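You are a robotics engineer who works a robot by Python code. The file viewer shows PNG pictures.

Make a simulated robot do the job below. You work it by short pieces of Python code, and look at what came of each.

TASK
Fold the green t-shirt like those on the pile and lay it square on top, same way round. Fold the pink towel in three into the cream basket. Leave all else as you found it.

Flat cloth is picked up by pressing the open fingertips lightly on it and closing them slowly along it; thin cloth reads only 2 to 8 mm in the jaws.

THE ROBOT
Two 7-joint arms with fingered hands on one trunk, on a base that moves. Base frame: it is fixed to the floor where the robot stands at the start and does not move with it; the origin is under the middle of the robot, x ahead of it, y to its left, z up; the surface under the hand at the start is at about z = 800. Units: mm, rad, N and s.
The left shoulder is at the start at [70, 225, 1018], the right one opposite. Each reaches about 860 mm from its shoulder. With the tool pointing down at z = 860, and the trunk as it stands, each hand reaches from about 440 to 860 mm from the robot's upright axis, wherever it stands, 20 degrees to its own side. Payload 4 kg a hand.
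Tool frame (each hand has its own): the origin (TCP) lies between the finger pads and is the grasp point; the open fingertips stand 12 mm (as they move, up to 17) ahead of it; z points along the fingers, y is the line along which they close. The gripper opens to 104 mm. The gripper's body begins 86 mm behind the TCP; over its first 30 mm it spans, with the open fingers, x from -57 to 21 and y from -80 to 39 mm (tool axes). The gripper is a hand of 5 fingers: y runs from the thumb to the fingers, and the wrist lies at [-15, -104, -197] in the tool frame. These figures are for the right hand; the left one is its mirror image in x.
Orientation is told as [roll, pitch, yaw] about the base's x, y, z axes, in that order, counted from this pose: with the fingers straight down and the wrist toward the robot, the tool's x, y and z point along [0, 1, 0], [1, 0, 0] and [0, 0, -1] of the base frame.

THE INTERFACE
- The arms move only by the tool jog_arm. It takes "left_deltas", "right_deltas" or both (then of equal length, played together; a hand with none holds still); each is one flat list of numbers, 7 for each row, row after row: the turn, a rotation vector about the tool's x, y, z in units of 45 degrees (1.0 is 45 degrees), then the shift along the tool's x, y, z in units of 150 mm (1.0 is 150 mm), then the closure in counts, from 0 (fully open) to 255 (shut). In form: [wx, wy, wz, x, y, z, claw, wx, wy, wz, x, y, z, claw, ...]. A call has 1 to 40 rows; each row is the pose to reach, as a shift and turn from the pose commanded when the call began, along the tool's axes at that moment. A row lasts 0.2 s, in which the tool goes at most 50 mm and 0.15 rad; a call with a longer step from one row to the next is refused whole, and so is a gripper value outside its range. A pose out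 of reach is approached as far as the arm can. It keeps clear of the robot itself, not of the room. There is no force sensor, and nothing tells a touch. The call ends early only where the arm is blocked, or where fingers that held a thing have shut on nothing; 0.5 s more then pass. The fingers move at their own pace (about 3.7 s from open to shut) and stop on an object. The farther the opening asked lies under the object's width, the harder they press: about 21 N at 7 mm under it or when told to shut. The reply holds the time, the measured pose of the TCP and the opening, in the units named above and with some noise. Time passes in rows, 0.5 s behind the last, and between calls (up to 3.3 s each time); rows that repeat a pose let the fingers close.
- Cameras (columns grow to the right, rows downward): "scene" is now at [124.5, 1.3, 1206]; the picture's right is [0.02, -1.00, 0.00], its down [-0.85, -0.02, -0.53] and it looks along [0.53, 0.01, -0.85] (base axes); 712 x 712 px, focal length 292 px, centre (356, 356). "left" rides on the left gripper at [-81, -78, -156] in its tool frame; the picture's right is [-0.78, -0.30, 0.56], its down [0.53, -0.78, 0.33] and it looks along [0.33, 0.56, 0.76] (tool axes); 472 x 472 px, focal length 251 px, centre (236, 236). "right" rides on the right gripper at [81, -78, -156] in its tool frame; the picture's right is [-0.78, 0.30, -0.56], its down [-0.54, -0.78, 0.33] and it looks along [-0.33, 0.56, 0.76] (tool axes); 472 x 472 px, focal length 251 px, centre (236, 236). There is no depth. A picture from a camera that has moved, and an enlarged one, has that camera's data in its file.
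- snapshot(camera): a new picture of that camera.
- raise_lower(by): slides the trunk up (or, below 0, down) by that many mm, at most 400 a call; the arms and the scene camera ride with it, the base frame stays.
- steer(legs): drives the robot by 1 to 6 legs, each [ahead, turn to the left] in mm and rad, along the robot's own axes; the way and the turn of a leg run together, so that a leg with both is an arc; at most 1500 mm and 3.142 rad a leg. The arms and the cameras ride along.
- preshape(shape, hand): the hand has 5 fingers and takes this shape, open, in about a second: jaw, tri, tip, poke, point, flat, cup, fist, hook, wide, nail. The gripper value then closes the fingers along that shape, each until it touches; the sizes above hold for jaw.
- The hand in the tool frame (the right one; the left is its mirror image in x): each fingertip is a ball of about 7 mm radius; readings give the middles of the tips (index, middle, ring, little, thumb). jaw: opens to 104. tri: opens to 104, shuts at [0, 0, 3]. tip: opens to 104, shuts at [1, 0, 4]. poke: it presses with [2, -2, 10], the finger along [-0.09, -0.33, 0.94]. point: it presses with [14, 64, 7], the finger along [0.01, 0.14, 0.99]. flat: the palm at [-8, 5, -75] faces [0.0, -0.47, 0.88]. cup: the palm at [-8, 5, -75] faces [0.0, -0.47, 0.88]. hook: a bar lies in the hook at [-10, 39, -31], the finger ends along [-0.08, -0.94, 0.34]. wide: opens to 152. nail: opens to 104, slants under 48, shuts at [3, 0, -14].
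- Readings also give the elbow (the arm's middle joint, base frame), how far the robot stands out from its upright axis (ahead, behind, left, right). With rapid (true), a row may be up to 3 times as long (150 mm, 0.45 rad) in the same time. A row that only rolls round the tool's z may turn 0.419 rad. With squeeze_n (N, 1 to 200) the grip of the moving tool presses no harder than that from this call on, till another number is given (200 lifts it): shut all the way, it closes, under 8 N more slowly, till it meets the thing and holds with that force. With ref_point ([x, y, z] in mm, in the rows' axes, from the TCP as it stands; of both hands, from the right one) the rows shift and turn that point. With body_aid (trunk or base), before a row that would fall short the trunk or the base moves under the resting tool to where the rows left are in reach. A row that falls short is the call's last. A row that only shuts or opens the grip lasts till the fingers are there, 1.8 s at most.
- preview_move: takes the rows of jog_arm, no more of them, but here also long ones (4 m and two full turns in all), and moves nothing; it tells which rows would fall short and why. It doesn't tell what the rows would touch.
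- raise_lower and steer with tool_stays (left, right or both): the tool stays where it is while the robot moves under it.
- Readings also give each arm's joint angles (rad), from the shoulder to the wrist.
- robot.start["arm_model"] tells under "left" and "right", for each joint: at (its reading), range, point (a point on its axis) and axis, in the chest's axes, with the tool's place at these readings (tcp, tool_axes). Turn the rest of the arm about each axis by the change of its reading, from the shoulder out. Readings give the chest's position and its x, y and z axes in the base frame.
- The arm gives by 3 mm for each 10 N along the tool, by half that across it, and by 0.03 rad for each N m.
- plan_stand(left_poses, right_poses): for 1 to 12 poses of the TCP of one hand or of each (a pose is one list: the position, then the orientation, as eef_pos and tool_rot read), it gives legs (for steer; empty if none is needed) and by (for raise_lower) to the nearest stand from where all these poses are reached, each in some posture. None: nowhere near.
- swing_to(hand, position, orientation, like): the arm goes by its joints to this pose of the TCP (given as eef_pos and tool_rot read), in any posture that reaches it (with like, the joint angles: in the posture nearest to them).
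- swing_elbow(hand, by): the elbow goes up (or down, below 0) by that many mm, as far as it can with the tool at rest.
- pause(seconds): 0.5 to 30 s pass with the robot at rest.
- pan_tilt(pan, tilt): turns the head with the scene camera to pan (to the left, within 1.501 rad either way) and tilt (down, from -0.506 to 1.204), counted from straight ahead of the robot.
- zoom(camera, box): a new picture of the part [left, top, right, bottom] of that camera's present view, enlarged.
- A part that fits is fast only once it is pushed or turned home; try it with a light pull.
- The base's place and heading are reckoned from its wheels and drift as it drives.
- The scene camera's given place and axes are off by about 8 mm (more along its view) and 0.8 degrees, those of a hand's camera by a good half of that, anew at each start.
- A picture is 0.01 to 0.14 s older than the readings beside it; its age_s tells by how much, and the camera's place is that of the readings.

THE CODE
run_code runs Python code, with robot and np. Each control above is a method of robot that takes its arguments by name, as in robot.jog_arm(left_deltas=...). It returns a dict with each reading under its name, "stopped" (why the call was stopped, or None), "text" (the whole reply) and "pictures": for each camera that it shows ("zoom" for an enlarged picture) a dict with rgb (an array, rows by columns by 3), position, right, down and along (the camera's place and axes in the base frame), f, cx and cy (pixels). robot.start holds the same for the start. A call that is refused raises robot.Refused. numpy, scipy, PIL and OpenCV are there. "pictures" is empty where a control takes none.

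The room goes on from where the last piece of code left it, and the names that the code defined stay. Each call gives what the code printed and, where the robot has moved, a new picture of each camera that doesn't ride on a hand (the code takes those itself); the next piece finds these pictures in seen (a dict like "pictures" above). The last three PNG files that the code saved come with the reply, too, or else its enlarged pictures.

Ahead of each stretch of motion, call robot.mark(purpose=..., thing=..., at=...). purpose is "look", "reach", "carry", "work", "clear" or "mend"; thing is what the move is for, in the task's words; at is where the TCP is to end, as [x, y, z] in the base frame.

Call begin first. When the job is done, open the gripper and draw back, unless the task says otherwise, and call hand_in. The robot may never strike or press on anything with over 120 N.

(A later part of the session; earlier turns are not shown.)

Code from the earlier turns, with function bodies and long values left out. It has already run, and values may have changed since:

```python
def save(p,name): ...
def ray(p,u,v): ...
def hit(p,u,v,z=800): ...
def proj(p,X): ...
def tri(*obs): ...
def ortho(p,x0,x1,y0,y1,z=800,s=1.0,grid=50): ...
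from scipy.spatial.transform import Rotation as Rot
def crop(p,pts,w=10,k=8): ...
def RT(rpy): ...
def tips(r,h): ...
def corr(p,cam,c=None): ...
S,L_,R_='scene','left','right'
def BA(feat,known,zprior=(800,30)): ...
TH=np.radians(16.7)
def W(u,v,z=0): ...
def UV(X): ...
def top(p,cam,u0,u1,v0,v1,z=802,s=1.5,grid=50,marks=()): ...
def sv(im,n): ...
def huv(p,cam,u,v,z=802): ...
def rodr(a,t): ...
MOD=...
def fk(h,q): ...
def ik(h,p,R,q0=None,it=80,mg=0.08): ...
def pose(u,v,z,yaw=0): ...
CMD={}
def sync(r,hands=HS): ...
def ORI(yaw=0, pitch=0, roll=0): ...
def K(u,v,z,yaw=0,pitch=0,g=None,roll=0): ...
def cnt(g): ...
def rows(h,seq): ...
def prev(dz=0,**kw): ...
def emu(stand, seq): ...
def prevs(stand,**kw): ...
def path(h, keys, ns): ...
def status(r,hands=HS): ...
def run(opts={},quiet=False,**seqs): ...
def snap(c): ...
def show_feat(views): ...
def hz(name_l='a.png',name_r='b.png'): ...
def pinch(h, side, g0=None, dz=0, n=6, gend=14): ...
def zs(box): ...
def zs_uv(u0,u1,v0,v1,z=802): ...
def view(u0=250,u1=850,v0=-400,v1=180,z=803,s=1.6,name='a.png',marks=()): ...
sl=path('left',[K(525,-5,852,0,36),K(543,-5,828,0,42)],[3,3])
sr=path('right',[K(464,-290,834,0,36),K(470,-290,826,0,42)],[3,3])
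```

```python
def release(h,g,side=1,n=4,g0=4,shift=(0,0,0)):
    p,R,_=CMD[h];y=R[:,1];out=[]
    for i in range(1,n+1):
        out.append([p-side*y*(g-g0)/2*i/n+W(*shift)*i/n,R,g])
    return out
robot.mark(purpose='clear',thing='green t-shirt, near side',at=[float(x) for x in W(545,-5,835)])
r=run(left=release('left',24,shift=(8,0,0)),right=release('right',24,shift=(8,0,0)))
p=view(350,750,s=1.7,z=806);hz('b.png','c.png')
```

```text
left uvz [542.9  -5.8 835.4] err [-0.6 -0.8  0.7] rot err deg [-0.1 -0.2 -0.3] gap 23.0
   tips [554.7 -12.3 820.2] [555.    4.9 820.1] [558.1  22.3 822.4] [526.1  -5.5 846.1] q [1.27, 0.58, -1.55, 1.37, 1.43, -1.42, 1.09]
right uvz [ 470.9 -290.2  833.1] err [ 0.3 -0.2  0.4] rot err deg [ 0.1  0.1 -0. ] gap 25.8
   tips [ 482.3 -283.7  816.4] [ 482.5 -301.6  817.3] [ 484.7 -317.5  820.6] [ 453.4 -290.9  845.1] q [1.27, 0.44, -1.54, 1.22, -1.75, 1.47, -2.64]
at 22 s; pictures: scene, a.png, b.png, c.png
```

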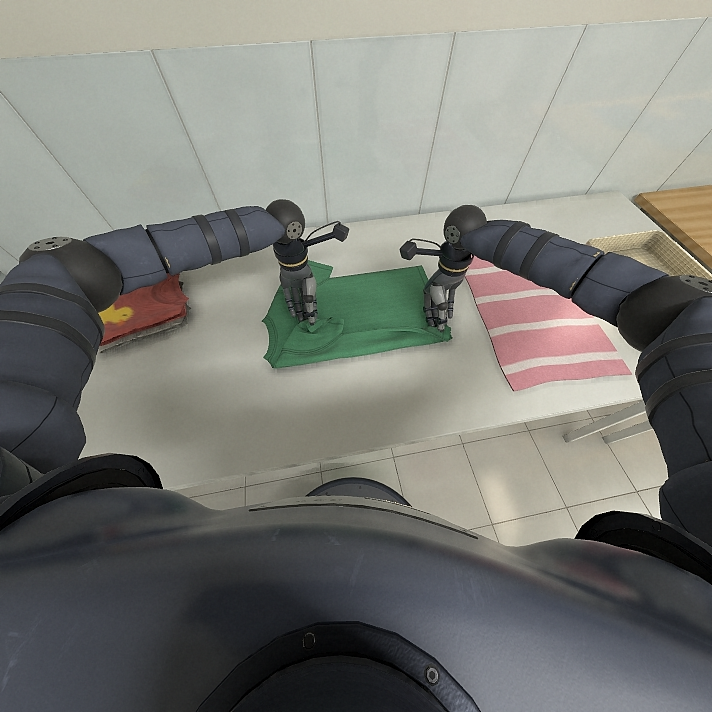

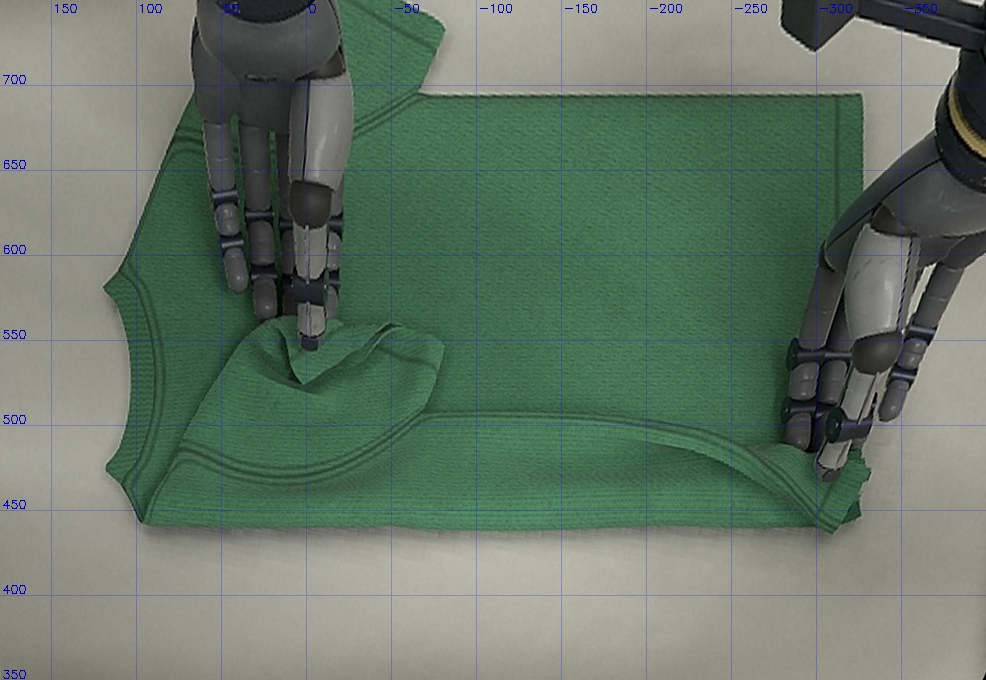

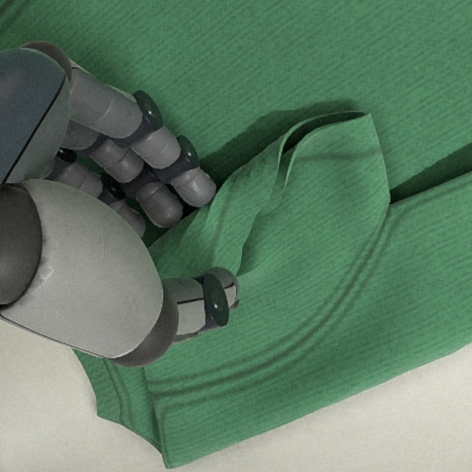

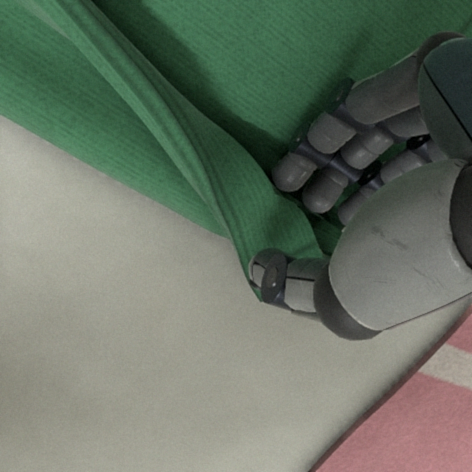

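```python
robot.mark(purpose='clear',thing='green t-shirt, near side',at=[float(x) for x in W(670,-5,855)])
sl=path('left',[K(575,-5,830,0,26,26),K(625,-5,830,0,15,28),K(670,-5,855,0,5,32)],[3,3,3])
sr=path('right',[K(500,-290,829,0,26,26),K(550,-290,829,0,15,28),K(610,-290,855,0,5,32)],[3,3,3])
r=run(left=sl,right=sr)
p=view(350,850,s=1.7,z=806);save(snap('left'),'b.png');save(snap('right'),'c.png')
```

```text
left uvz [670.2  -5.5 856.1] err [ 0.2 -0.5  1.1] rot err deg [ 0.2 -0.1 -0. ] gap 30.1
   tips [693.3 -11.7 849.5] [692.6   6.  849.7] [693.6  21.9 854.2] [645.   -5.6 855.1] q [1.35, 0.6, -1.65, 1.44, 0.84, -1.17, 1.34]
right uvz [ 610.  -289.9  856.5] err [0.  0.1 1.5] rot err deg [-0.1  0.1  0.2] gap 32.2
   tips [ 632.5 -284.7  851. ] [ 632.5 -301.   850.6] [ 633.7 -317.2  854.2] [ 585.5 -290.5  855.5] q [1.27, 0.45, -1.5, 1.25, -2.13, 0.96, -2.51]
at 24 s; pictures: scene, a.png, b.png, c.png
```

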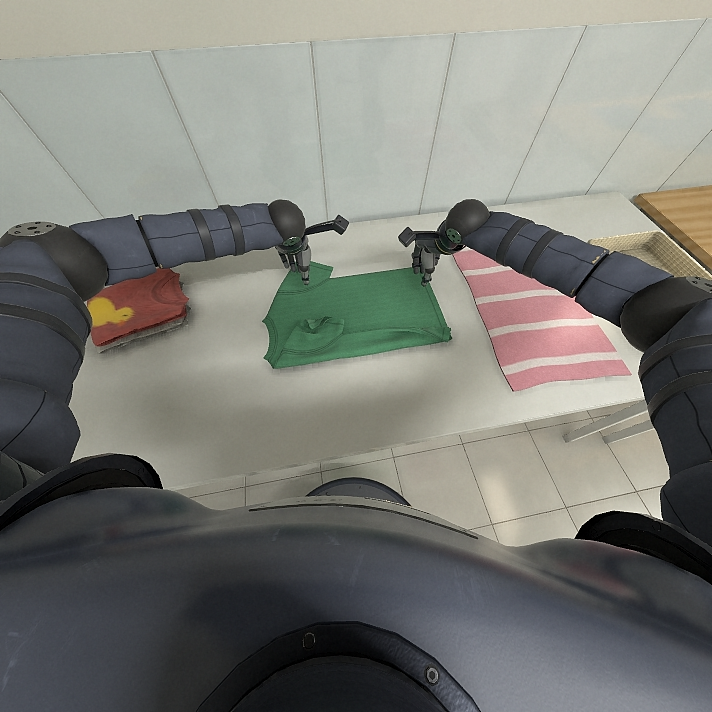

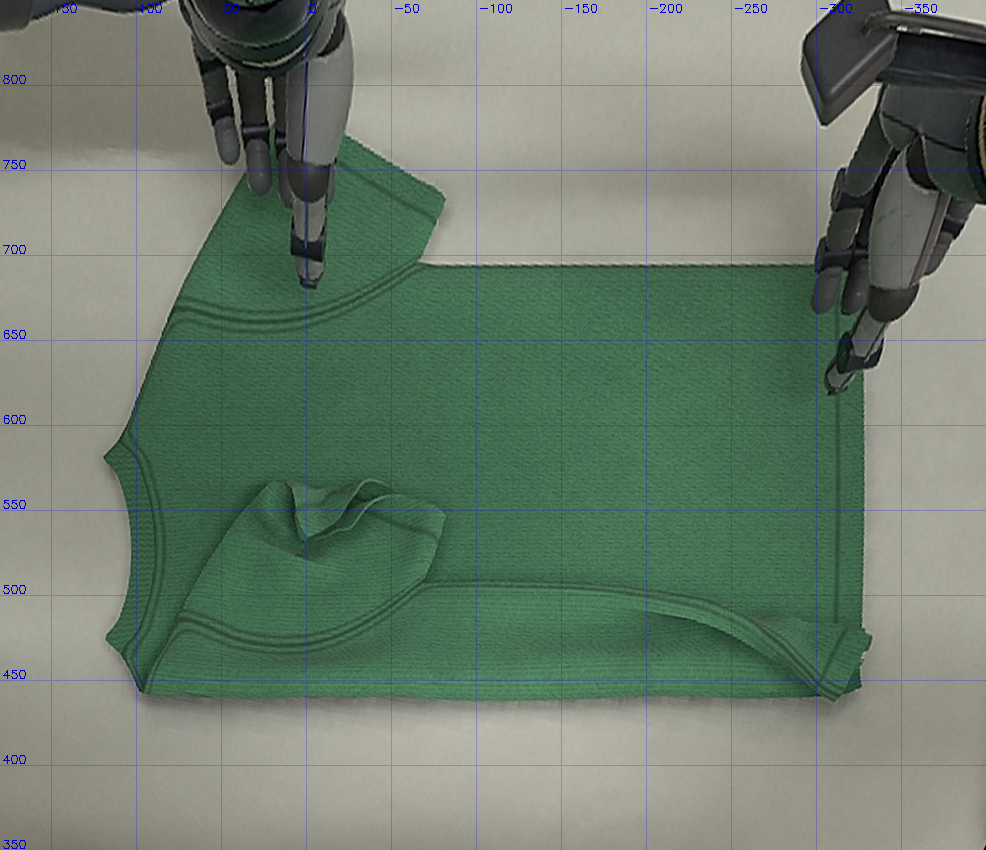

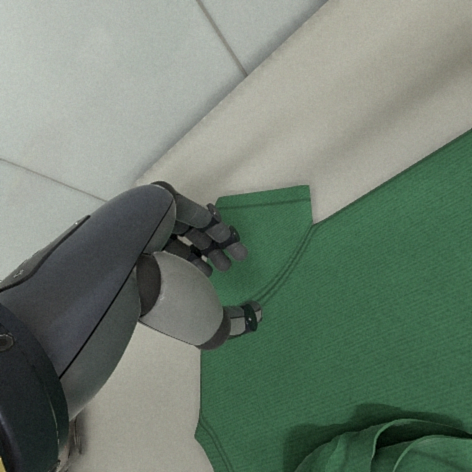

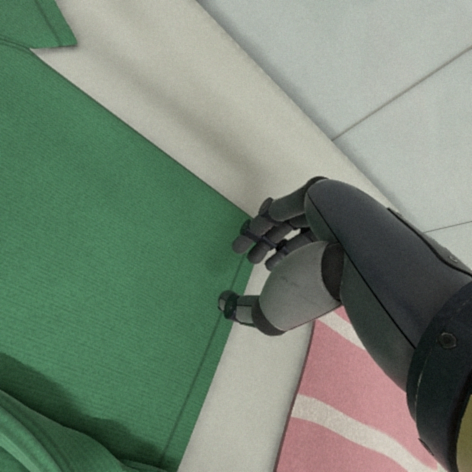

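```python
Za=zs([270,290,360,380]);save(Za,'a.png');Zb=zs([385,290,465,370]);save(Zb,'b.png')
Zc=robot.zoom(camera='left',box=[272,272,472,472])['pictures']['zoom'];save(Zc,'c.png')
```

```text
at 24 s; pictures: a.png, b.png, c.png
```

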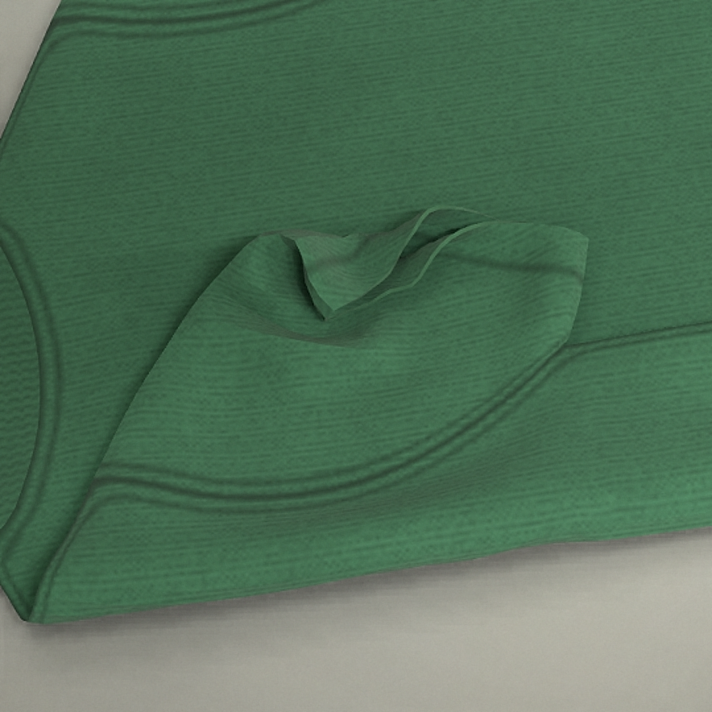

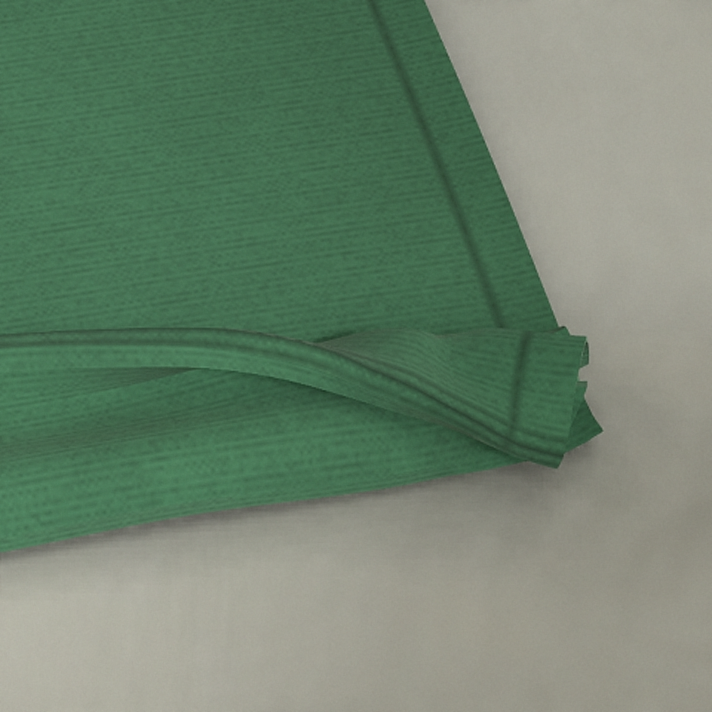

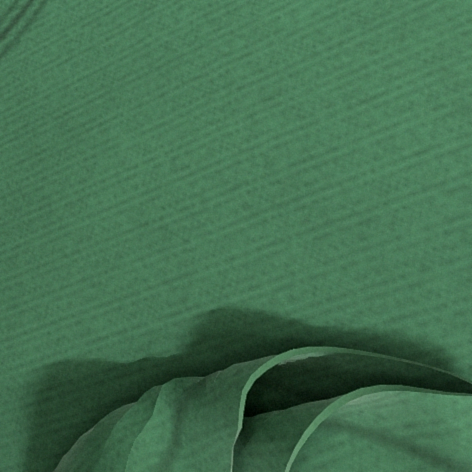

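```python
robot.mark(purpose='mend',thing='green t-shirt, curled sleeve tip and hem corner',at=[float(x) for x in W(630,-5,830)])
sl=path('left',[K(560,-5,872,0,5,10),K(492,-5,856,0,5,0),K(484,-5,826,0,5,0),K(530,-5,823,0,5,0),K(585,-5,821,0,5,0),K(635,-5,826,0,5,0),K(680,-5,855,0,3,22)],[4,3,3,3,3,2,3])
sr=path('right',[K(520,-245,872,0,5,10),K(446,-215,856,0,5,0),K(440,-218,827,0,5,0),K(464,-262,825,0,5,0),K(500,-295,821,0,5,0),K(545,-305,824,0,5,0),K(615,-295,855,0,3,22)],[4,3,3,3,3,2,3])
r=run(left=sl,right=sr)
p=view(350,850,s=1.7,z=806)
```

```text
left uvz [680.2  -6.2 856.6] err [ 0.2 -1.2  1.6] rot err deg [-0.3  0.  -0.1] gap 22.5
   tips [697.8 -11.6 852.2] [698.1   5.  852.4] [698.   21.9 856. ] [661.2  -6.4 855. ] q [1.35, 0.59, -1.66, 1.42, 0.83, -1.14, 1.35]
right uvz [ 615.1 -295.3  856.4] err [ 0.1 -0.3  1.4] rot err deg [-0.3 -0.1  0.3] gap 20.9
   tips [ 632.5 -289.6  850.2] [ 632.2 -306.2  851.9] [ 632.8 -323.4  855.8] [ 596.3 -295.6  854.8] q [1.29, 0.46, -1.54, 1.25, -2.14, 0.91, -2.48]
at 29 s; pictures: scene, a.png
```

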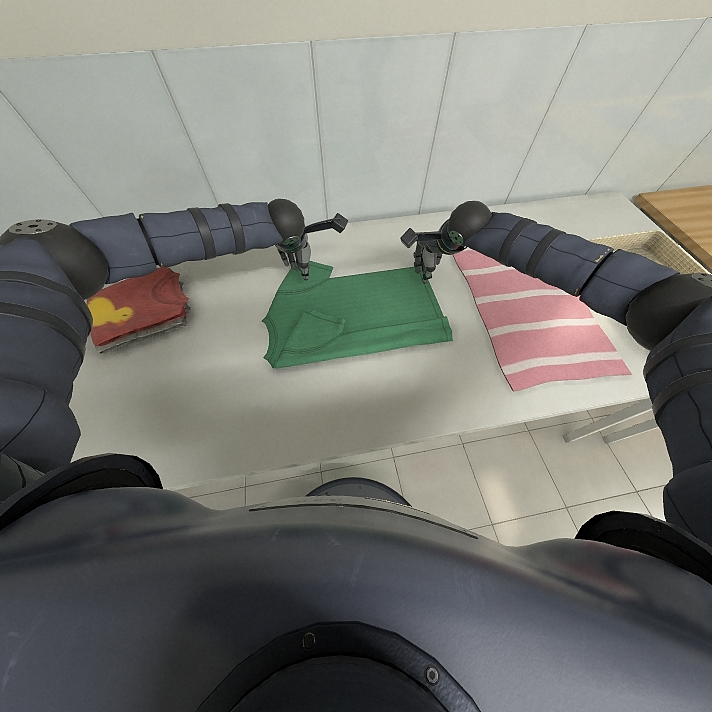

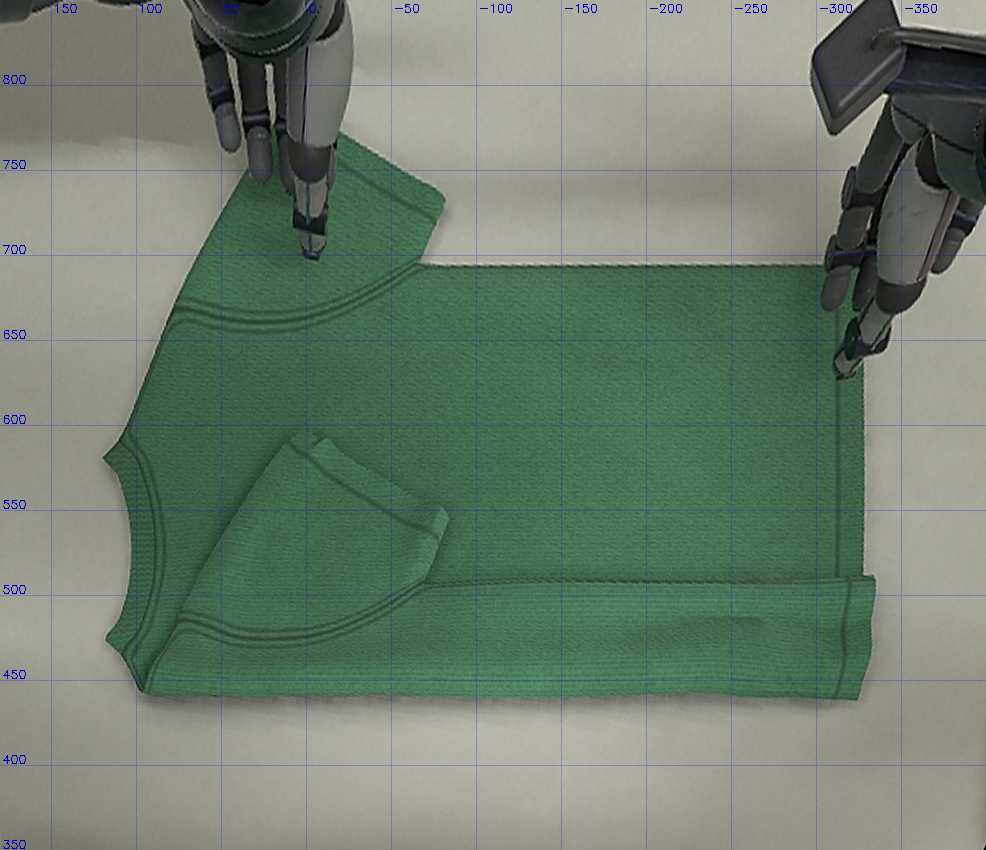

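```python
robot.mark(purpose='reach',thing='green t-shirt, far sleeve and hem',at=[float(x) for x in W(778,-3,809)])
sl=path('left',[K(765,-3,838,0,-2,24),K(777,-3,818,0,-3,24),K(777,-3,808,0,-3,24)],[4,2,2])
sr=path('right',[K(678,-290,838,0,-2,24),K(689,-290,818,0,-3,24),K(689,-290,808,0,-3,24)],[4,2,2])
r=run(left=sl,right=sr);hz()
```

```text
left uvz [776.   -5.  814.6] err [-1.  -2.   6.6] rot err deg [-0.2 -0.2 -0.3] gap 23.0
   tips [794.9 -10.1 811.8] [795.1   6.1 812.3] [796.1  23.  815.2] [757.3  -5.1 811. ] q [1.28, 0.39, -1.66, 0.89, 0.81, -0.84, 1.17]
right uvz [ 688.3 -289.8  814.6] err [-0.7  0.2  6.6] rot err deg [0.1 0.1 0.2] gap 25.1
   tips [ 707.6 -283.8  811.6] [ 707.2 -300.9  811.9] [ 708.8 -317.5  816. ] [ 670.1 -291.   810.6] q [1.22, 0.21, -1.52, 0.76, -2.08, 0.66, -2.69]
at 31 s; pictures: scene, a.png, b.png
```

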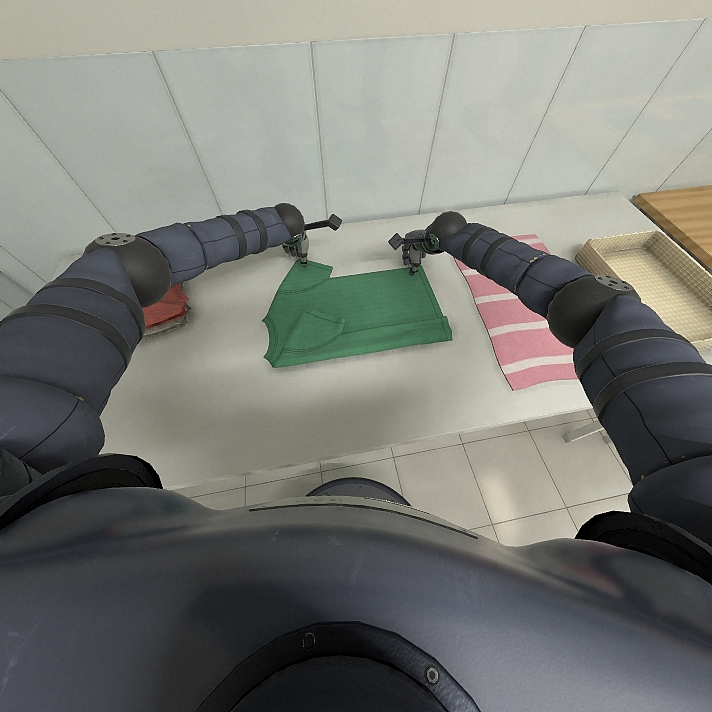

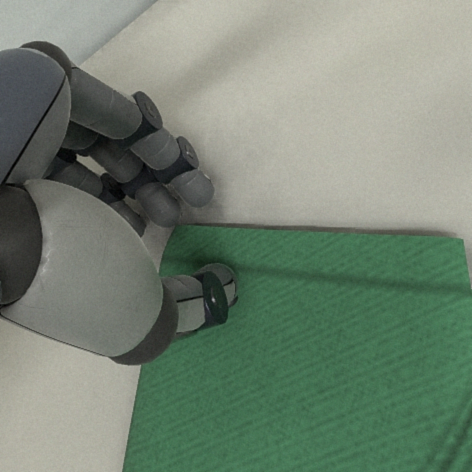

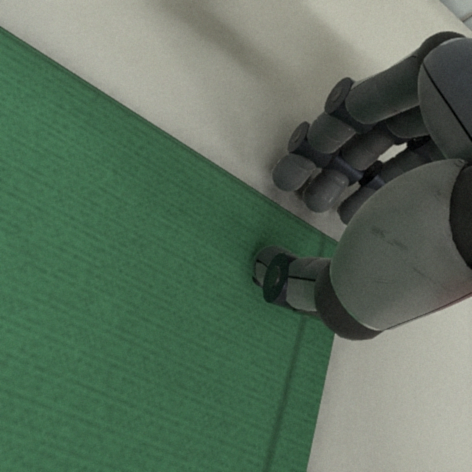

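```python
def sq(u,v,z,yaw,pitch,g0,side,gs=(21,17.5,14,0,0,0)):
    out=[]
    for g in (g0,)+tuple(gs):
        d=side*(g0-max(g,5))/2
        out.append(K(u+d*np.cos(np.radians(yaw)),v+d*np.sin(np.radians(yaw)),z,yaw,pitch,g))
    return out
r=run(left=sq(777,-3,809.5,0,2,24,-1),right=sq(689,-290,809.5,0,2,24,-1));hz()
```

```text
left uvz [767.7  -3.  812.2] err [ 0.2 -0.   2.7] rot err deg [ 0.1 -0.3 -0.3] gap 6.2
   tips [777.7  -9.9 807.1] [775.3   7.2 809.7] [774.9  25.  812.1] [770.   -2.1 814. ] q [1.28, 0.38, -1.64, 0.87, 0.92, -0.89, 1.07]
right uvz [ 679.9 -289.2  812.9] err [0.4 0.8 3.4] rot err deg [-0.  -0.2  0.2] gap 6.9
   tips [ 692.6 -283.5  808.6] [ 688.1 -300.6  809.7] [ 685.9 -317.1  813.3] [ 679.5 -288.2  812.5] q [1.24, 0.19, -1.51, 0.73, -2.01, 0.74, -2.76]
at 33 s; pictures: scene, a.png, b.png
```

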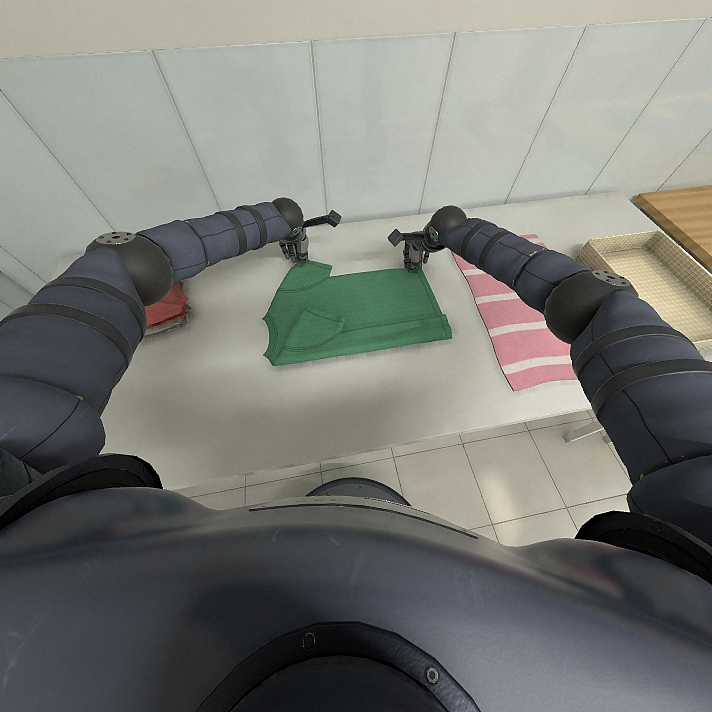

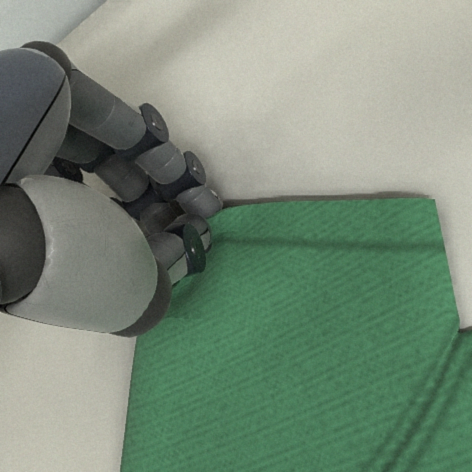

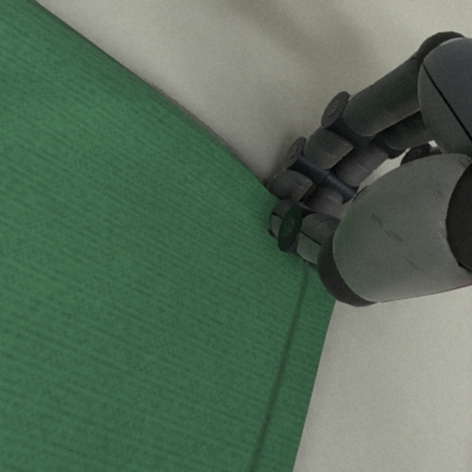

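```python
p=view(350,850,s=1.7,z=806,name='c.png')
robot.mark(purpose='work',thing='green t-shirt, fold far side in',at=[float(x) for x in W(490,-3,826)])
sl=path('left',[K(765,-3,830,0,0),K(745,-3,872,0,-3)],[3,3])
sr=path('right',[K(678,-290,820,0,0),K(669,-290,838,0,-3)],[3,3])
r=run(left=sl,right=sr);hz()
```

```text
left uvz [744.8  -3.8 873.1] err [-0.2 -0.8  1.1] rot err deg [ 0.2 -0.2 -0.1] gap 3.2
   tips [752.  -10.6 870.8] [752.6   6.5 871.2] [748.3  23.7 873.1] [747.9  -2.2 875.8] q [1.37, 0.52, -1.66, 1.22, 0.78, -1.03, 1.28]
right uvz [ 668.2 -289.8  839. ] err [-0.8  0.2  1. ] rot err deg [-0.2  0.  -0. ] gap 2.3
   tips [ 681.3 -284.3  835.7] [ 674.8 -301.2  836.2] [ 672.4 -317.9  839.4] [ 668.5 -288.7  839. ] q [1.26, 0.32, -1.54, 1.0, -2.17, 0.74, -2.53]
at 35 s; pictures: scene, c.png, a.png, b.png
```

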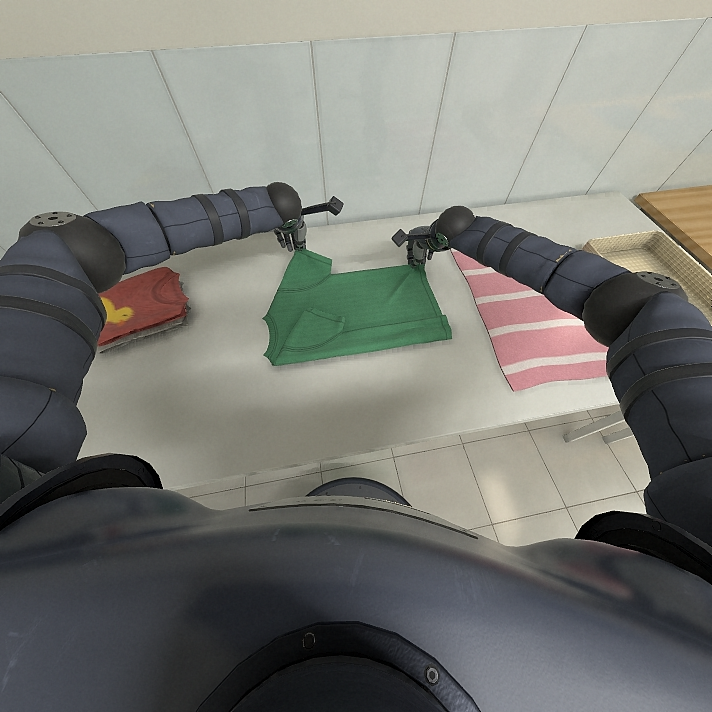

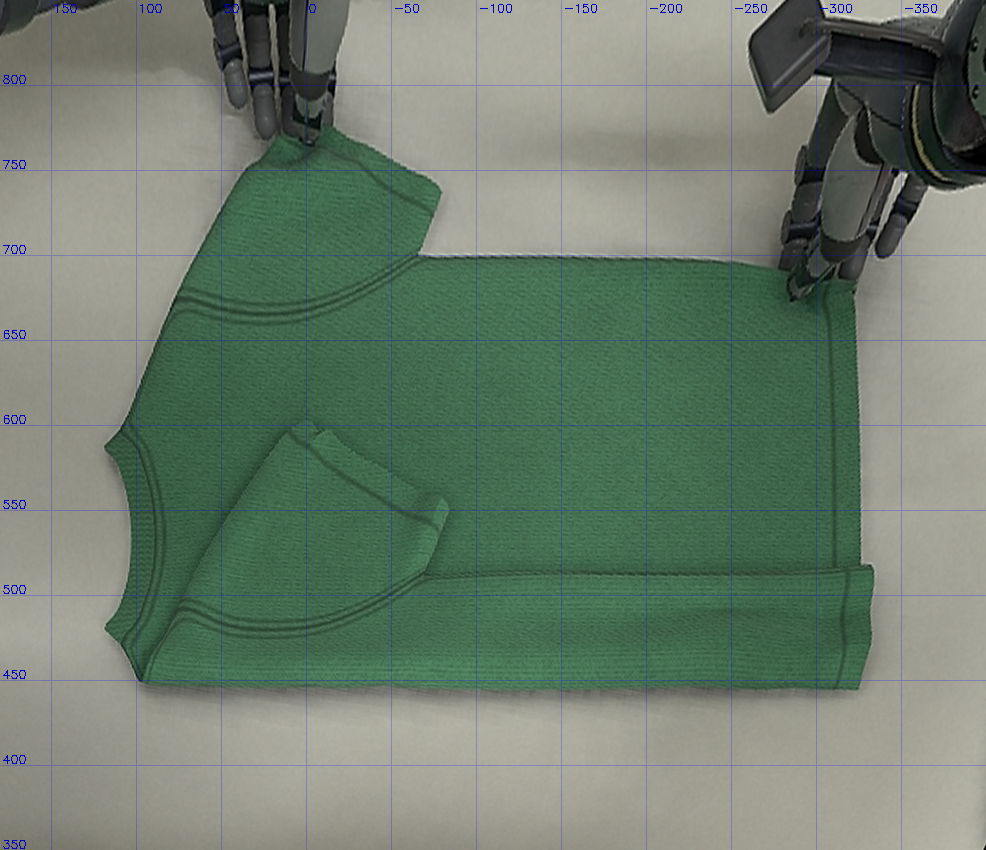

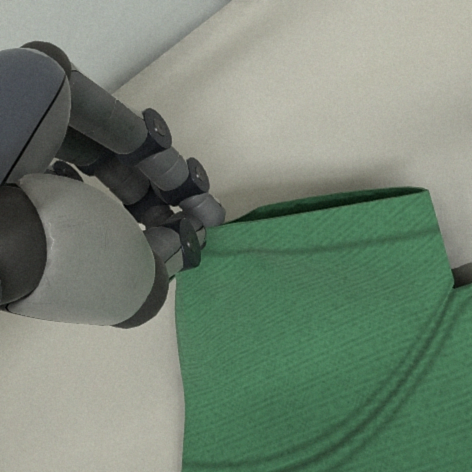

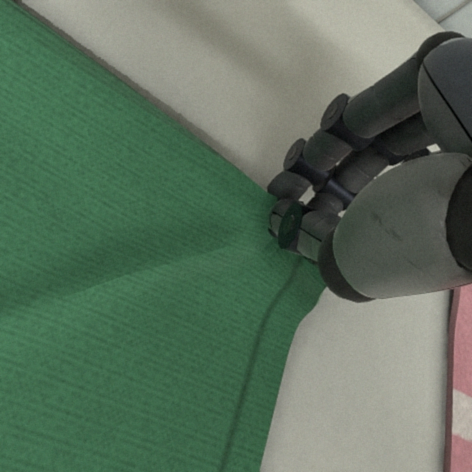

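```python
sl=path('left',[K(700,-3,918,0,-8),K(630,-3,938,0,-13),K(560,-3,918,0,-18),K(510,-3,868,0,-22),K(490,-3,830,0,-25)],[3,3,3,3,3])
sr=path('right',[K(652,-290,852,0,-6),K(628,-290,857,0,-9),K(604,-290,850,0,-12),K(588,-290,838,0,-15),K(579,-290,825,0,-16)],[3,3,3,3,3])
r=run(left=sl,right=sr)
p=view(350,850,s=1.7,z=806);save(snap('left'),'b.png');save(snap('right'),'c.png')
```

```text
left uvz [489.9  -3.5 830.7] err [-0.1 -0.5  0.7] rot err deg [ 0.  -0.1 -0.1] gap 2.8
   tips [497.9  -9.  830.6] [496.3   7.3 831.3] [493.2  24.  832. ] [491.8  -1.9 834.3] q [1.14, 0.58, -1.98, 2.13, -0.07, -1.8, 2.06]
right uvz [ 578.8 -289.8  825.8] err [-0.2  0.2  0.8] rot err deg [-0.3  0.2 -0.1] gap 2.1
   tips [ 591.7 -283.   825.6] [ 586.  -301.1  824.5] [ 582.8 -317.9  827.1] [ 578.2 -286.8  825.7] q [1.05, 0.65, -1.49, 1.59, -2.83, 0.75, -2.0]
at 39 s; pictures: scene, a.png, b.png, c.png
```

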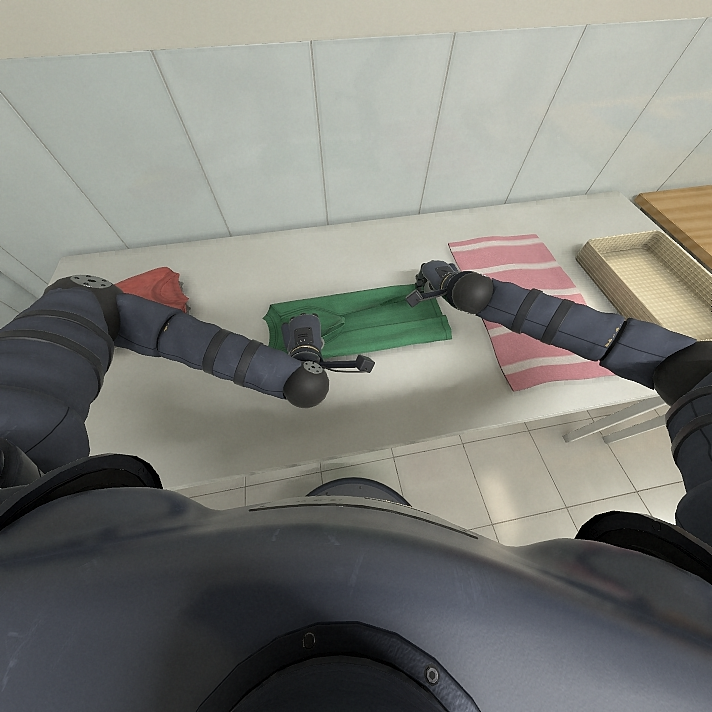

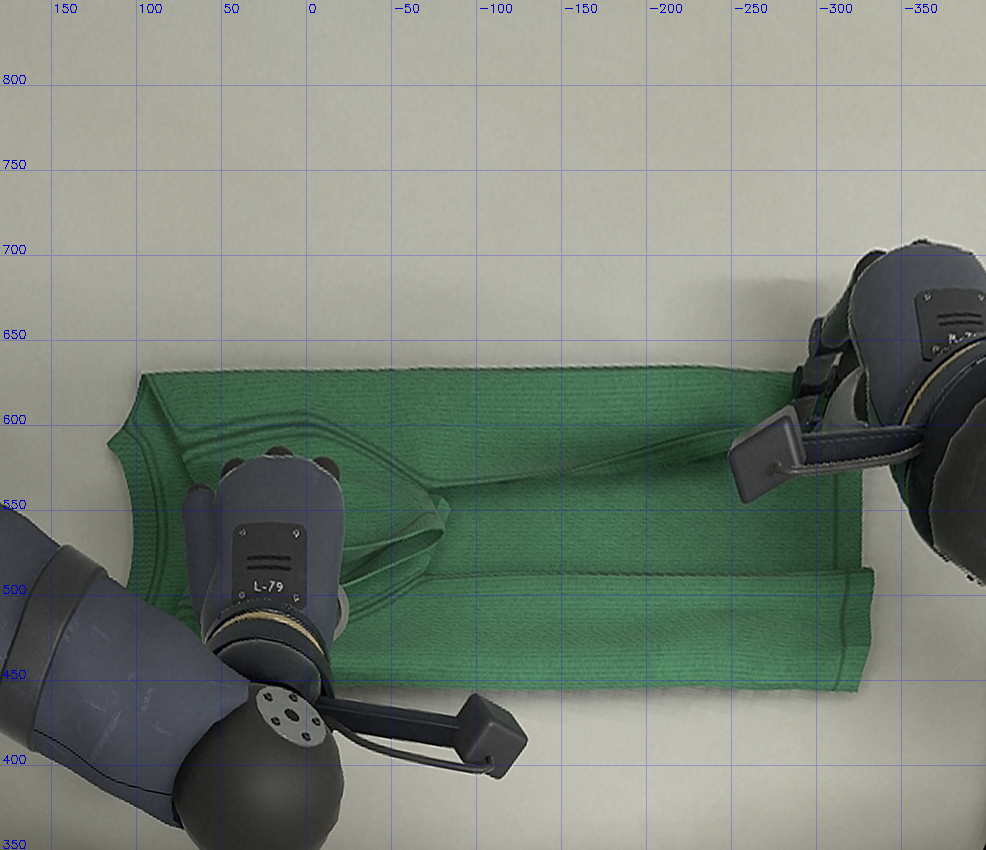

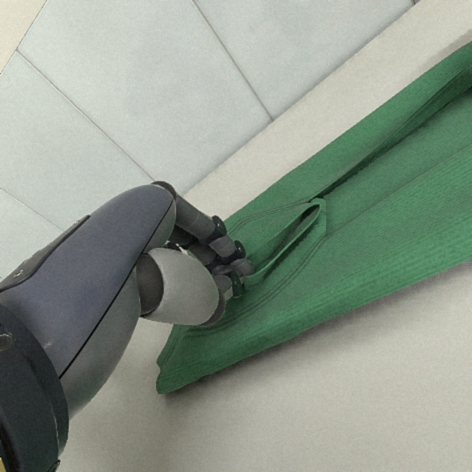

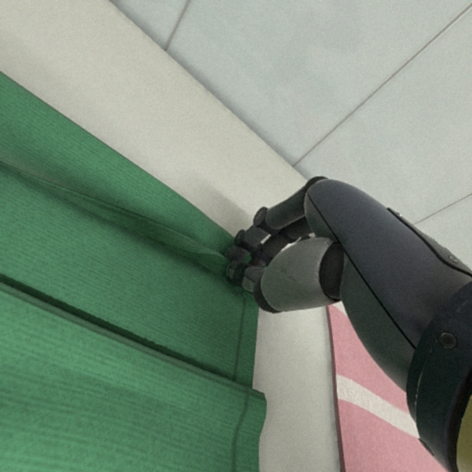

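```python
robot.mark(purpose='clear',thing='green t-shirt, far side',at=[float(x) for x in W(430,30,880)])
sl=path('left',[K(482,-3,827,0,-18,24),K(462,-3,826,0,-8,26),K(436,-3,829,0,0,26),K(425,25,875,-8,5,26)],[3,3,2,4])
sr=path('right',[K(570,-290,823,0,-12,24),K(548,-290,824,0,-3,26),K(524,-290,828,0,3,26),K(515,-290,880,8,5,26)],[3,3,2,4])
r=run(left=sl,right=sr)
p=view(350,750,s=1.7,z=808);save(snap('left'),'b.png');save(snap('right'),'c.png')
```

```text
left uvz [424.8  24.8 876.5] err [-0.2 -0.2  1.5] rot err deg [-0.2 -0.2 -0.1] gap 26.5
   tips [443.3  16.7 870.6] [444.9  33.  870.5] [449.2  49.3 874.4] [404.   28.4 874.8] q [1.3, 0.83, -1.76, 2.37, 0.61, -1.55, 1.78]
right uvz [ 514.3 -289.8  881.1] err [-0.7  0.2  1.1] rot err deg [-0.3 -0.1  0. ] gap 24.4
   tips [ 533.1 -280.7  876.3] [ 535.1 -297.6  875.5] [ 538.7 -314.7  879.2] [ 492.9 -293.1  880.3] q [1.31, 0.72, -1.56, 1.72, -2.15, 0.99, -2.44]
at 42 s; pictures: scene, a.png, b.png, c.png
```

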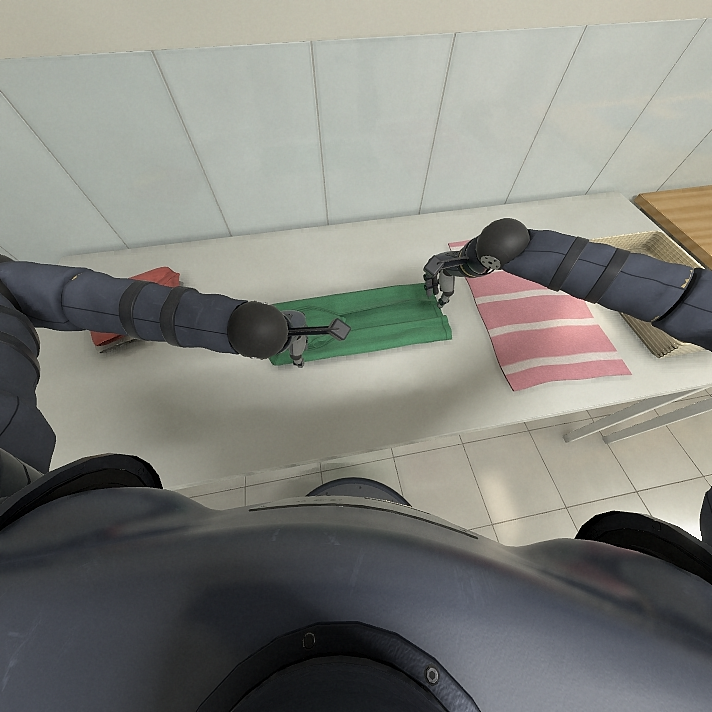

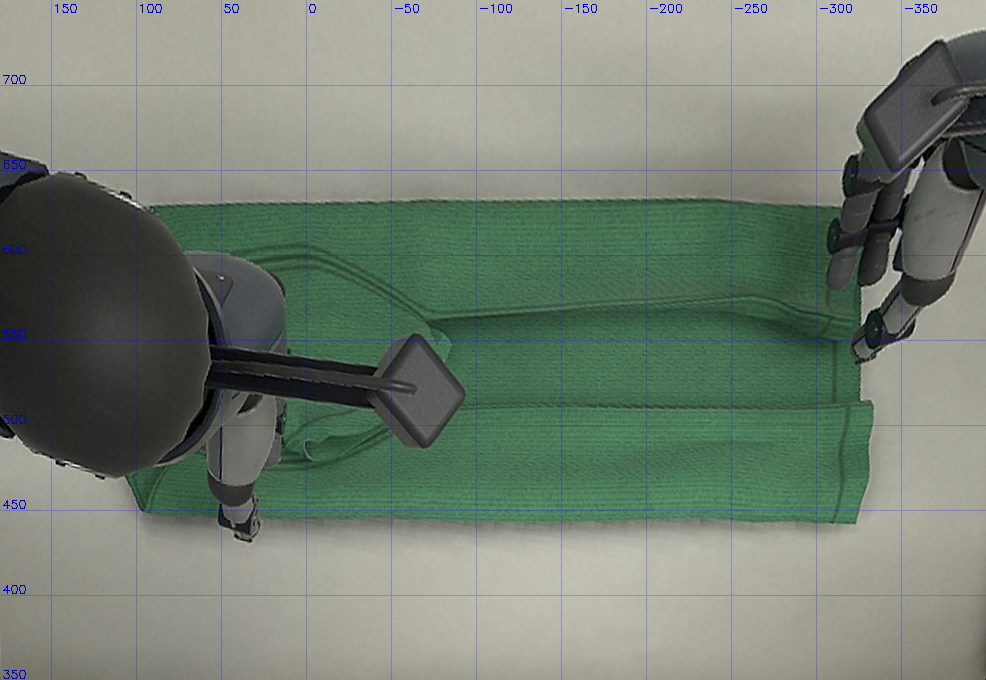

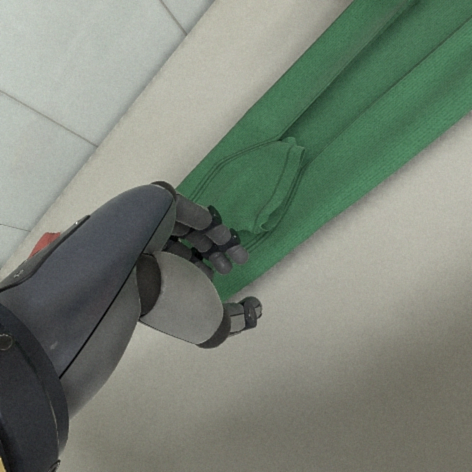

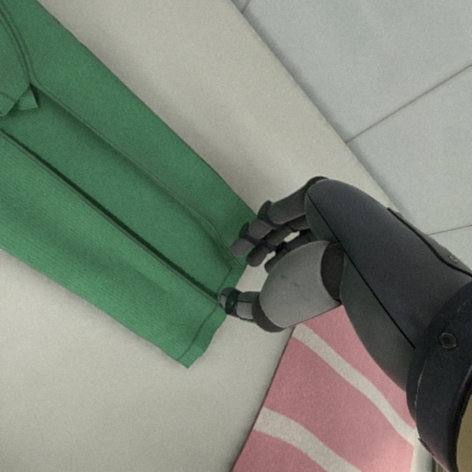

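```python
save(robot.zoom(camera='left',box=[190,110,340,260])['pictures']['zoom'],'a.png')
def hl(yaw,pe): return [K(465,100,850,yaw,0),K(465,100,810,yaw,0),K(465,50,900,yaw,0),K(465,-70,950,yaw,pe*.4),K(465,-220,890,yaw,pe*.8),K(465,-315,830,yaw,pe),K(465,-380,835,yaw,0)]
def hr(yaw,pe): return [K(560,-100,900,yaw/2,0),K(610,100,850,yaw,0),K(610,100,810,yaw,0),K(610,50,900,yaw,0),K(610,-70,950,yaw,pe*.4),K(610,-220,890,yaw,pe*.8),K(610,-315,830,yaw,pe),K(610,-380,835,yaw,0)]
for st in [(0,0,-16.7,1198),(0,0,-16.7,1100),(0,0,-8,1198),(0,0,-8,1100),(40,0,-8,1150)]:
  for yaw in (60,75):
    print(st,yaw,prevs(st,left=hl(-yaw,15)),'||',prevs(st,right=hr(yaw,-15)))
```

```text
(0, 0, -16.7, 1198) 60 left hand would fall short: row 6, 7 (row 6: the arm would meet the other arm; short by 39.0 mm and 0.017 rad; the last pose is in reach with the trunk moved by -300.0 mm) || right hand would fall short: row 2, 3, 4, 5, 6, 7, 8 (row 2: joint 7 at its end; short by 94.0 mm and 0.227 rad; another posture of the arm reaches the last pose)
(0, 0, -16.7, 1198) 75 left hand would fall short: row 6, 7 (row 6: the arm would meet the other arm; short by 36.0 mm and 0.017 rad; the last pose is in reach with the trunk moved by -300.0 mm) || right hand would fall short: row 2, 3, 4, 5, 6, 7, 8 (row 2: joint 7 at its end; short by 162.0 mm and 0.506 rad; no clear posture reaches the last pose from here; it does with the base 100.0 mm ahead and 0.0 to the left; it does with the tool turned by [0.017, -0.524, 0.0] rad about the base axes)
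(0, 0, -16.7, 1100) 60 left hand would fall short: row 6, 7 (row 6: the arm would meet the other arm; short by 100.0 mm and 0.052 rad; the last pose is in reach with the trunk moved by -200.0 mm) || right hand would fall short: row 2, 3, 4, 5, 6, 7, 8 (row 2: joint 7 at its end; short by 90.0 mm and 0.227 rad; another posture of the arm reaches the last pose)
(0, 0, -16.7, 1100) 75 left hand would fall short: row 6, 7 (row 6: the arm would meet the other arm; short by 111.0 mm and 0.052 rad; the last pose is in reach with the trunk moved by -200.0 mm) || right hand would fall short: row 2, 3, 4, 5, 6, 7, 8 (row 2: joint 7 at its end; short by 162.0 mm and 0.506 rad; no clear posture reaches the last pose from here; it does with the base 100.0 mm ahead and 0.0 to the left; it does with the tool turned by [0.017, -0.524, 0.0] rad about the base axes)
(0, 0, -8, 1198) 60 left hand would fall short: row 5, 6, 7 (row 5: the arm would meet the other arm; short by 9.0 mm and 0.0 rad; no clear posture reaches the last pose from here; it does with the tool turned by [-0.209, -0.157, 0.0] rad about the base axes) || right hand would fall short: row 2, 3, 4, 5, 6, 7, 8 (row 2: joint 7 at its end; short by 59.0 mm and 0.14 rad; another posture of the arm reaches the last pose)
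(0, 0, -8, 1198) 75 left hand would fall short: row 5, 6, 7 (row 5: the arm would meet the other arm; short by 13.0 mm and 0.0 rad; no clear posture reaches the last pose from here; it does with the base 200.0 mm ahead and 0.0 to the left and the trunk moved by -150.0; it does with the tool turned by [-0.105, -0.244, 0.0] rad about the base axes) || right hand would fall short: row 2, 3, 4, 5, 6, 7, 8 (row 2: joint 7 at its end; short by 131.0 mm and 0.419 rad; another posture of the arm reaches the last pose)
(0, 0, -8, 1100) 60 left hand would fall short: row 5, 6, 7 (row 5: the arm would meet the other arm; short by 72.0 mm and 0.052 rad; no clear posture reaches the last pose from here; it does with the tool turned by [-0.419, -0.314, 0.0] rad about the base axes) || right hand would fall short: row 2, 3, 4, 5, 6, 7, 8 (row 2: joint 7 at its end; short by 55.0 mm and 0.14 rad; another posture of the arm reaches the last pose)
(0, 0, -8, 1100) 75 left hand would fall short: row 5, 6, 7 (row 5: the arm would meet the other arm; short by 78.0 mm and 0.052 rad; no clear posture reaches the last pose from here; it does with the base 200.0 mm ahead and 0.0 to the left) || right hand would fall short: row 2, 3, 4, 5, 6, 7, 8 (row 2: joint 7 at its end; short by 133.0 mm and 0.419 rad; another posture of the arm reaches the last pose)
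(40, 0, -8, 1150) 60 left hand would fall short: row 5, 6, 7 (row 5: the arm would meet the other arm; short by 35.0 mm and 0.017 rad; no clear posture reaches the last pose from here; it does with the tool turned by [-0.209, -0.157, 0.0] rad about the base axes) || right hand would fall short: row 2, 3, 4, 5, 6, 7, 8 (row 2: joint 7 at its end; short by 16.0 mm and 0.035 rad; another posture of the arm reaches the last pose)
(40, 0, -8, 1150) 75 left hand would fall short: row 5, 6, 7 (row 5: the arm would meet the other arm; short by 45.0 mm and 0.035 rad; no clear posture reaches the last pose from here; it does with the base 100.0 mm ahead and 0.0 to the left; it does with the tool turned by [-0.105, -0.244, 0.0] rad about the base axes) || right hand would fall short: row 2, 3, 4, 5, 6, 7, 8 (row 2: joint 7 at its end; short by 97.0 mm and 0.297 rad; another posture of the arm reaches the last pose)
at 42 s; pictures: scene, a.png
```

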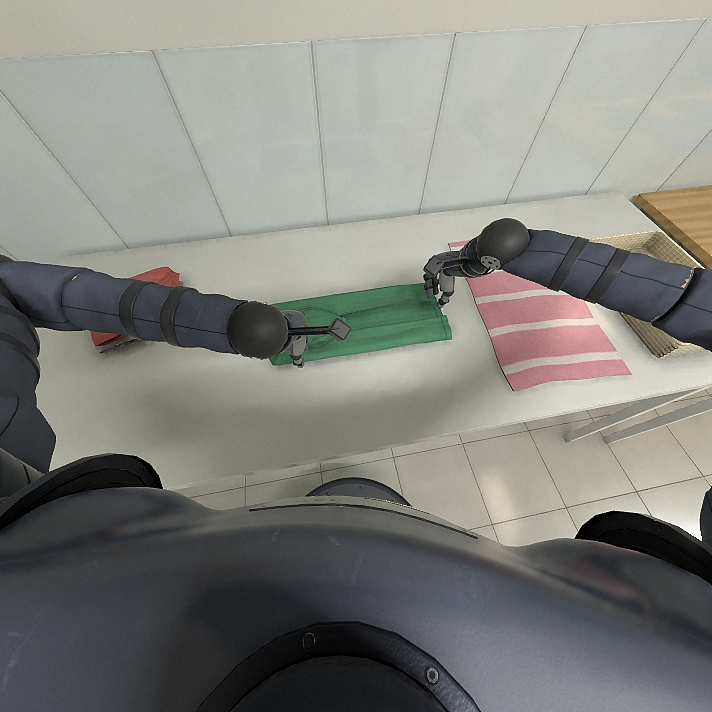

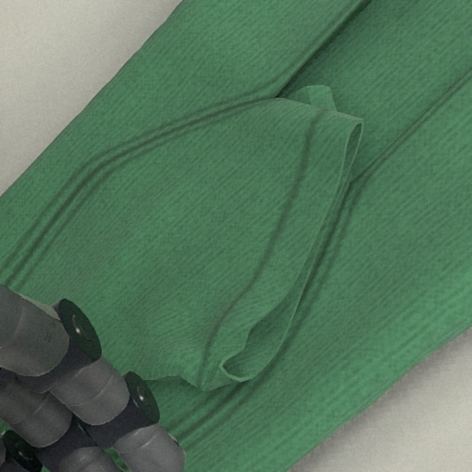

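```python
def tochest(stand,k):
    Rz=Rot.from_euler('z',-(TH+np.radians(stand[2]))).as_matrix()
    return Rz@(k[0]-W(stand[0],stand[1],stand[3])),Rz@k[1]
def wrist(h,p,R): return p+R@np.array([15 if h=='left' else -15,-104,-197.])
def stretch(h,stand,k):
    p,R=tochest(stand,k);return np.linalg.norm(wrist(h,p,R)-[70,225 if h=='left' else -225,0])
q=MOD['left']['at'].copy()
for j4 in (0.04,.3,.5,.75,2.45):
    q[3]=j4;x,R,P,A=fk('left',q);print(j4,np.linalg.norm(P[5]-P[1]))
for st in [(0,0,-16.7,1198),(0,0,-8,1198),(0,0,-8,1100),(0,0,-16.7,1100),(40,0,-8,1150),(40,0,-16.7,1150)]:
    print(st,[int(stretch('left',st,k)) for k in hl(-60,15)],[int(stretch('right',st,k)) for k in hr(60,-15)])
```

```text
0.04 640.7110153111048
0.3 638.83143213551
0.5 630.04833896279
0.75 610.2423764989707
2.45 255.22927231232626
(0, 0, -16.7, 1198) [330, 350, 314, 359, 484, 581, 585] [490, 634, 645, 607, 564, 577, 621, 639]
(0, 0, -8, 1198) [359, 377, 346, 395, 517, 612, 615] [455, 601, 613, 573, 528, 544, 591, 609]
(0, 0, -8, 1100) [330, 338, 331, 397, 509, 596, 596] [444, 584, 589, 564, 526, 528, 565, 590]
(0, 0, -16.7, 1100) [299, 308, 298, 361, 475, 563, 565] [480, 618, 623, 598, 561, 562, 596, 621]
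(40, 0, -8, 1150) [303, 319, 297, 359, 485, 580, 583] [408, 555, 564, 529, 485, 496, 541, 563]
(40, 0, -16.7, 1150) [274, 291, 264, 323, 452, 549, 553] [443, 588, 597, 563, 521, 529, 571, 593]
at 42 s; pictures: none, as the robot has not moved
```

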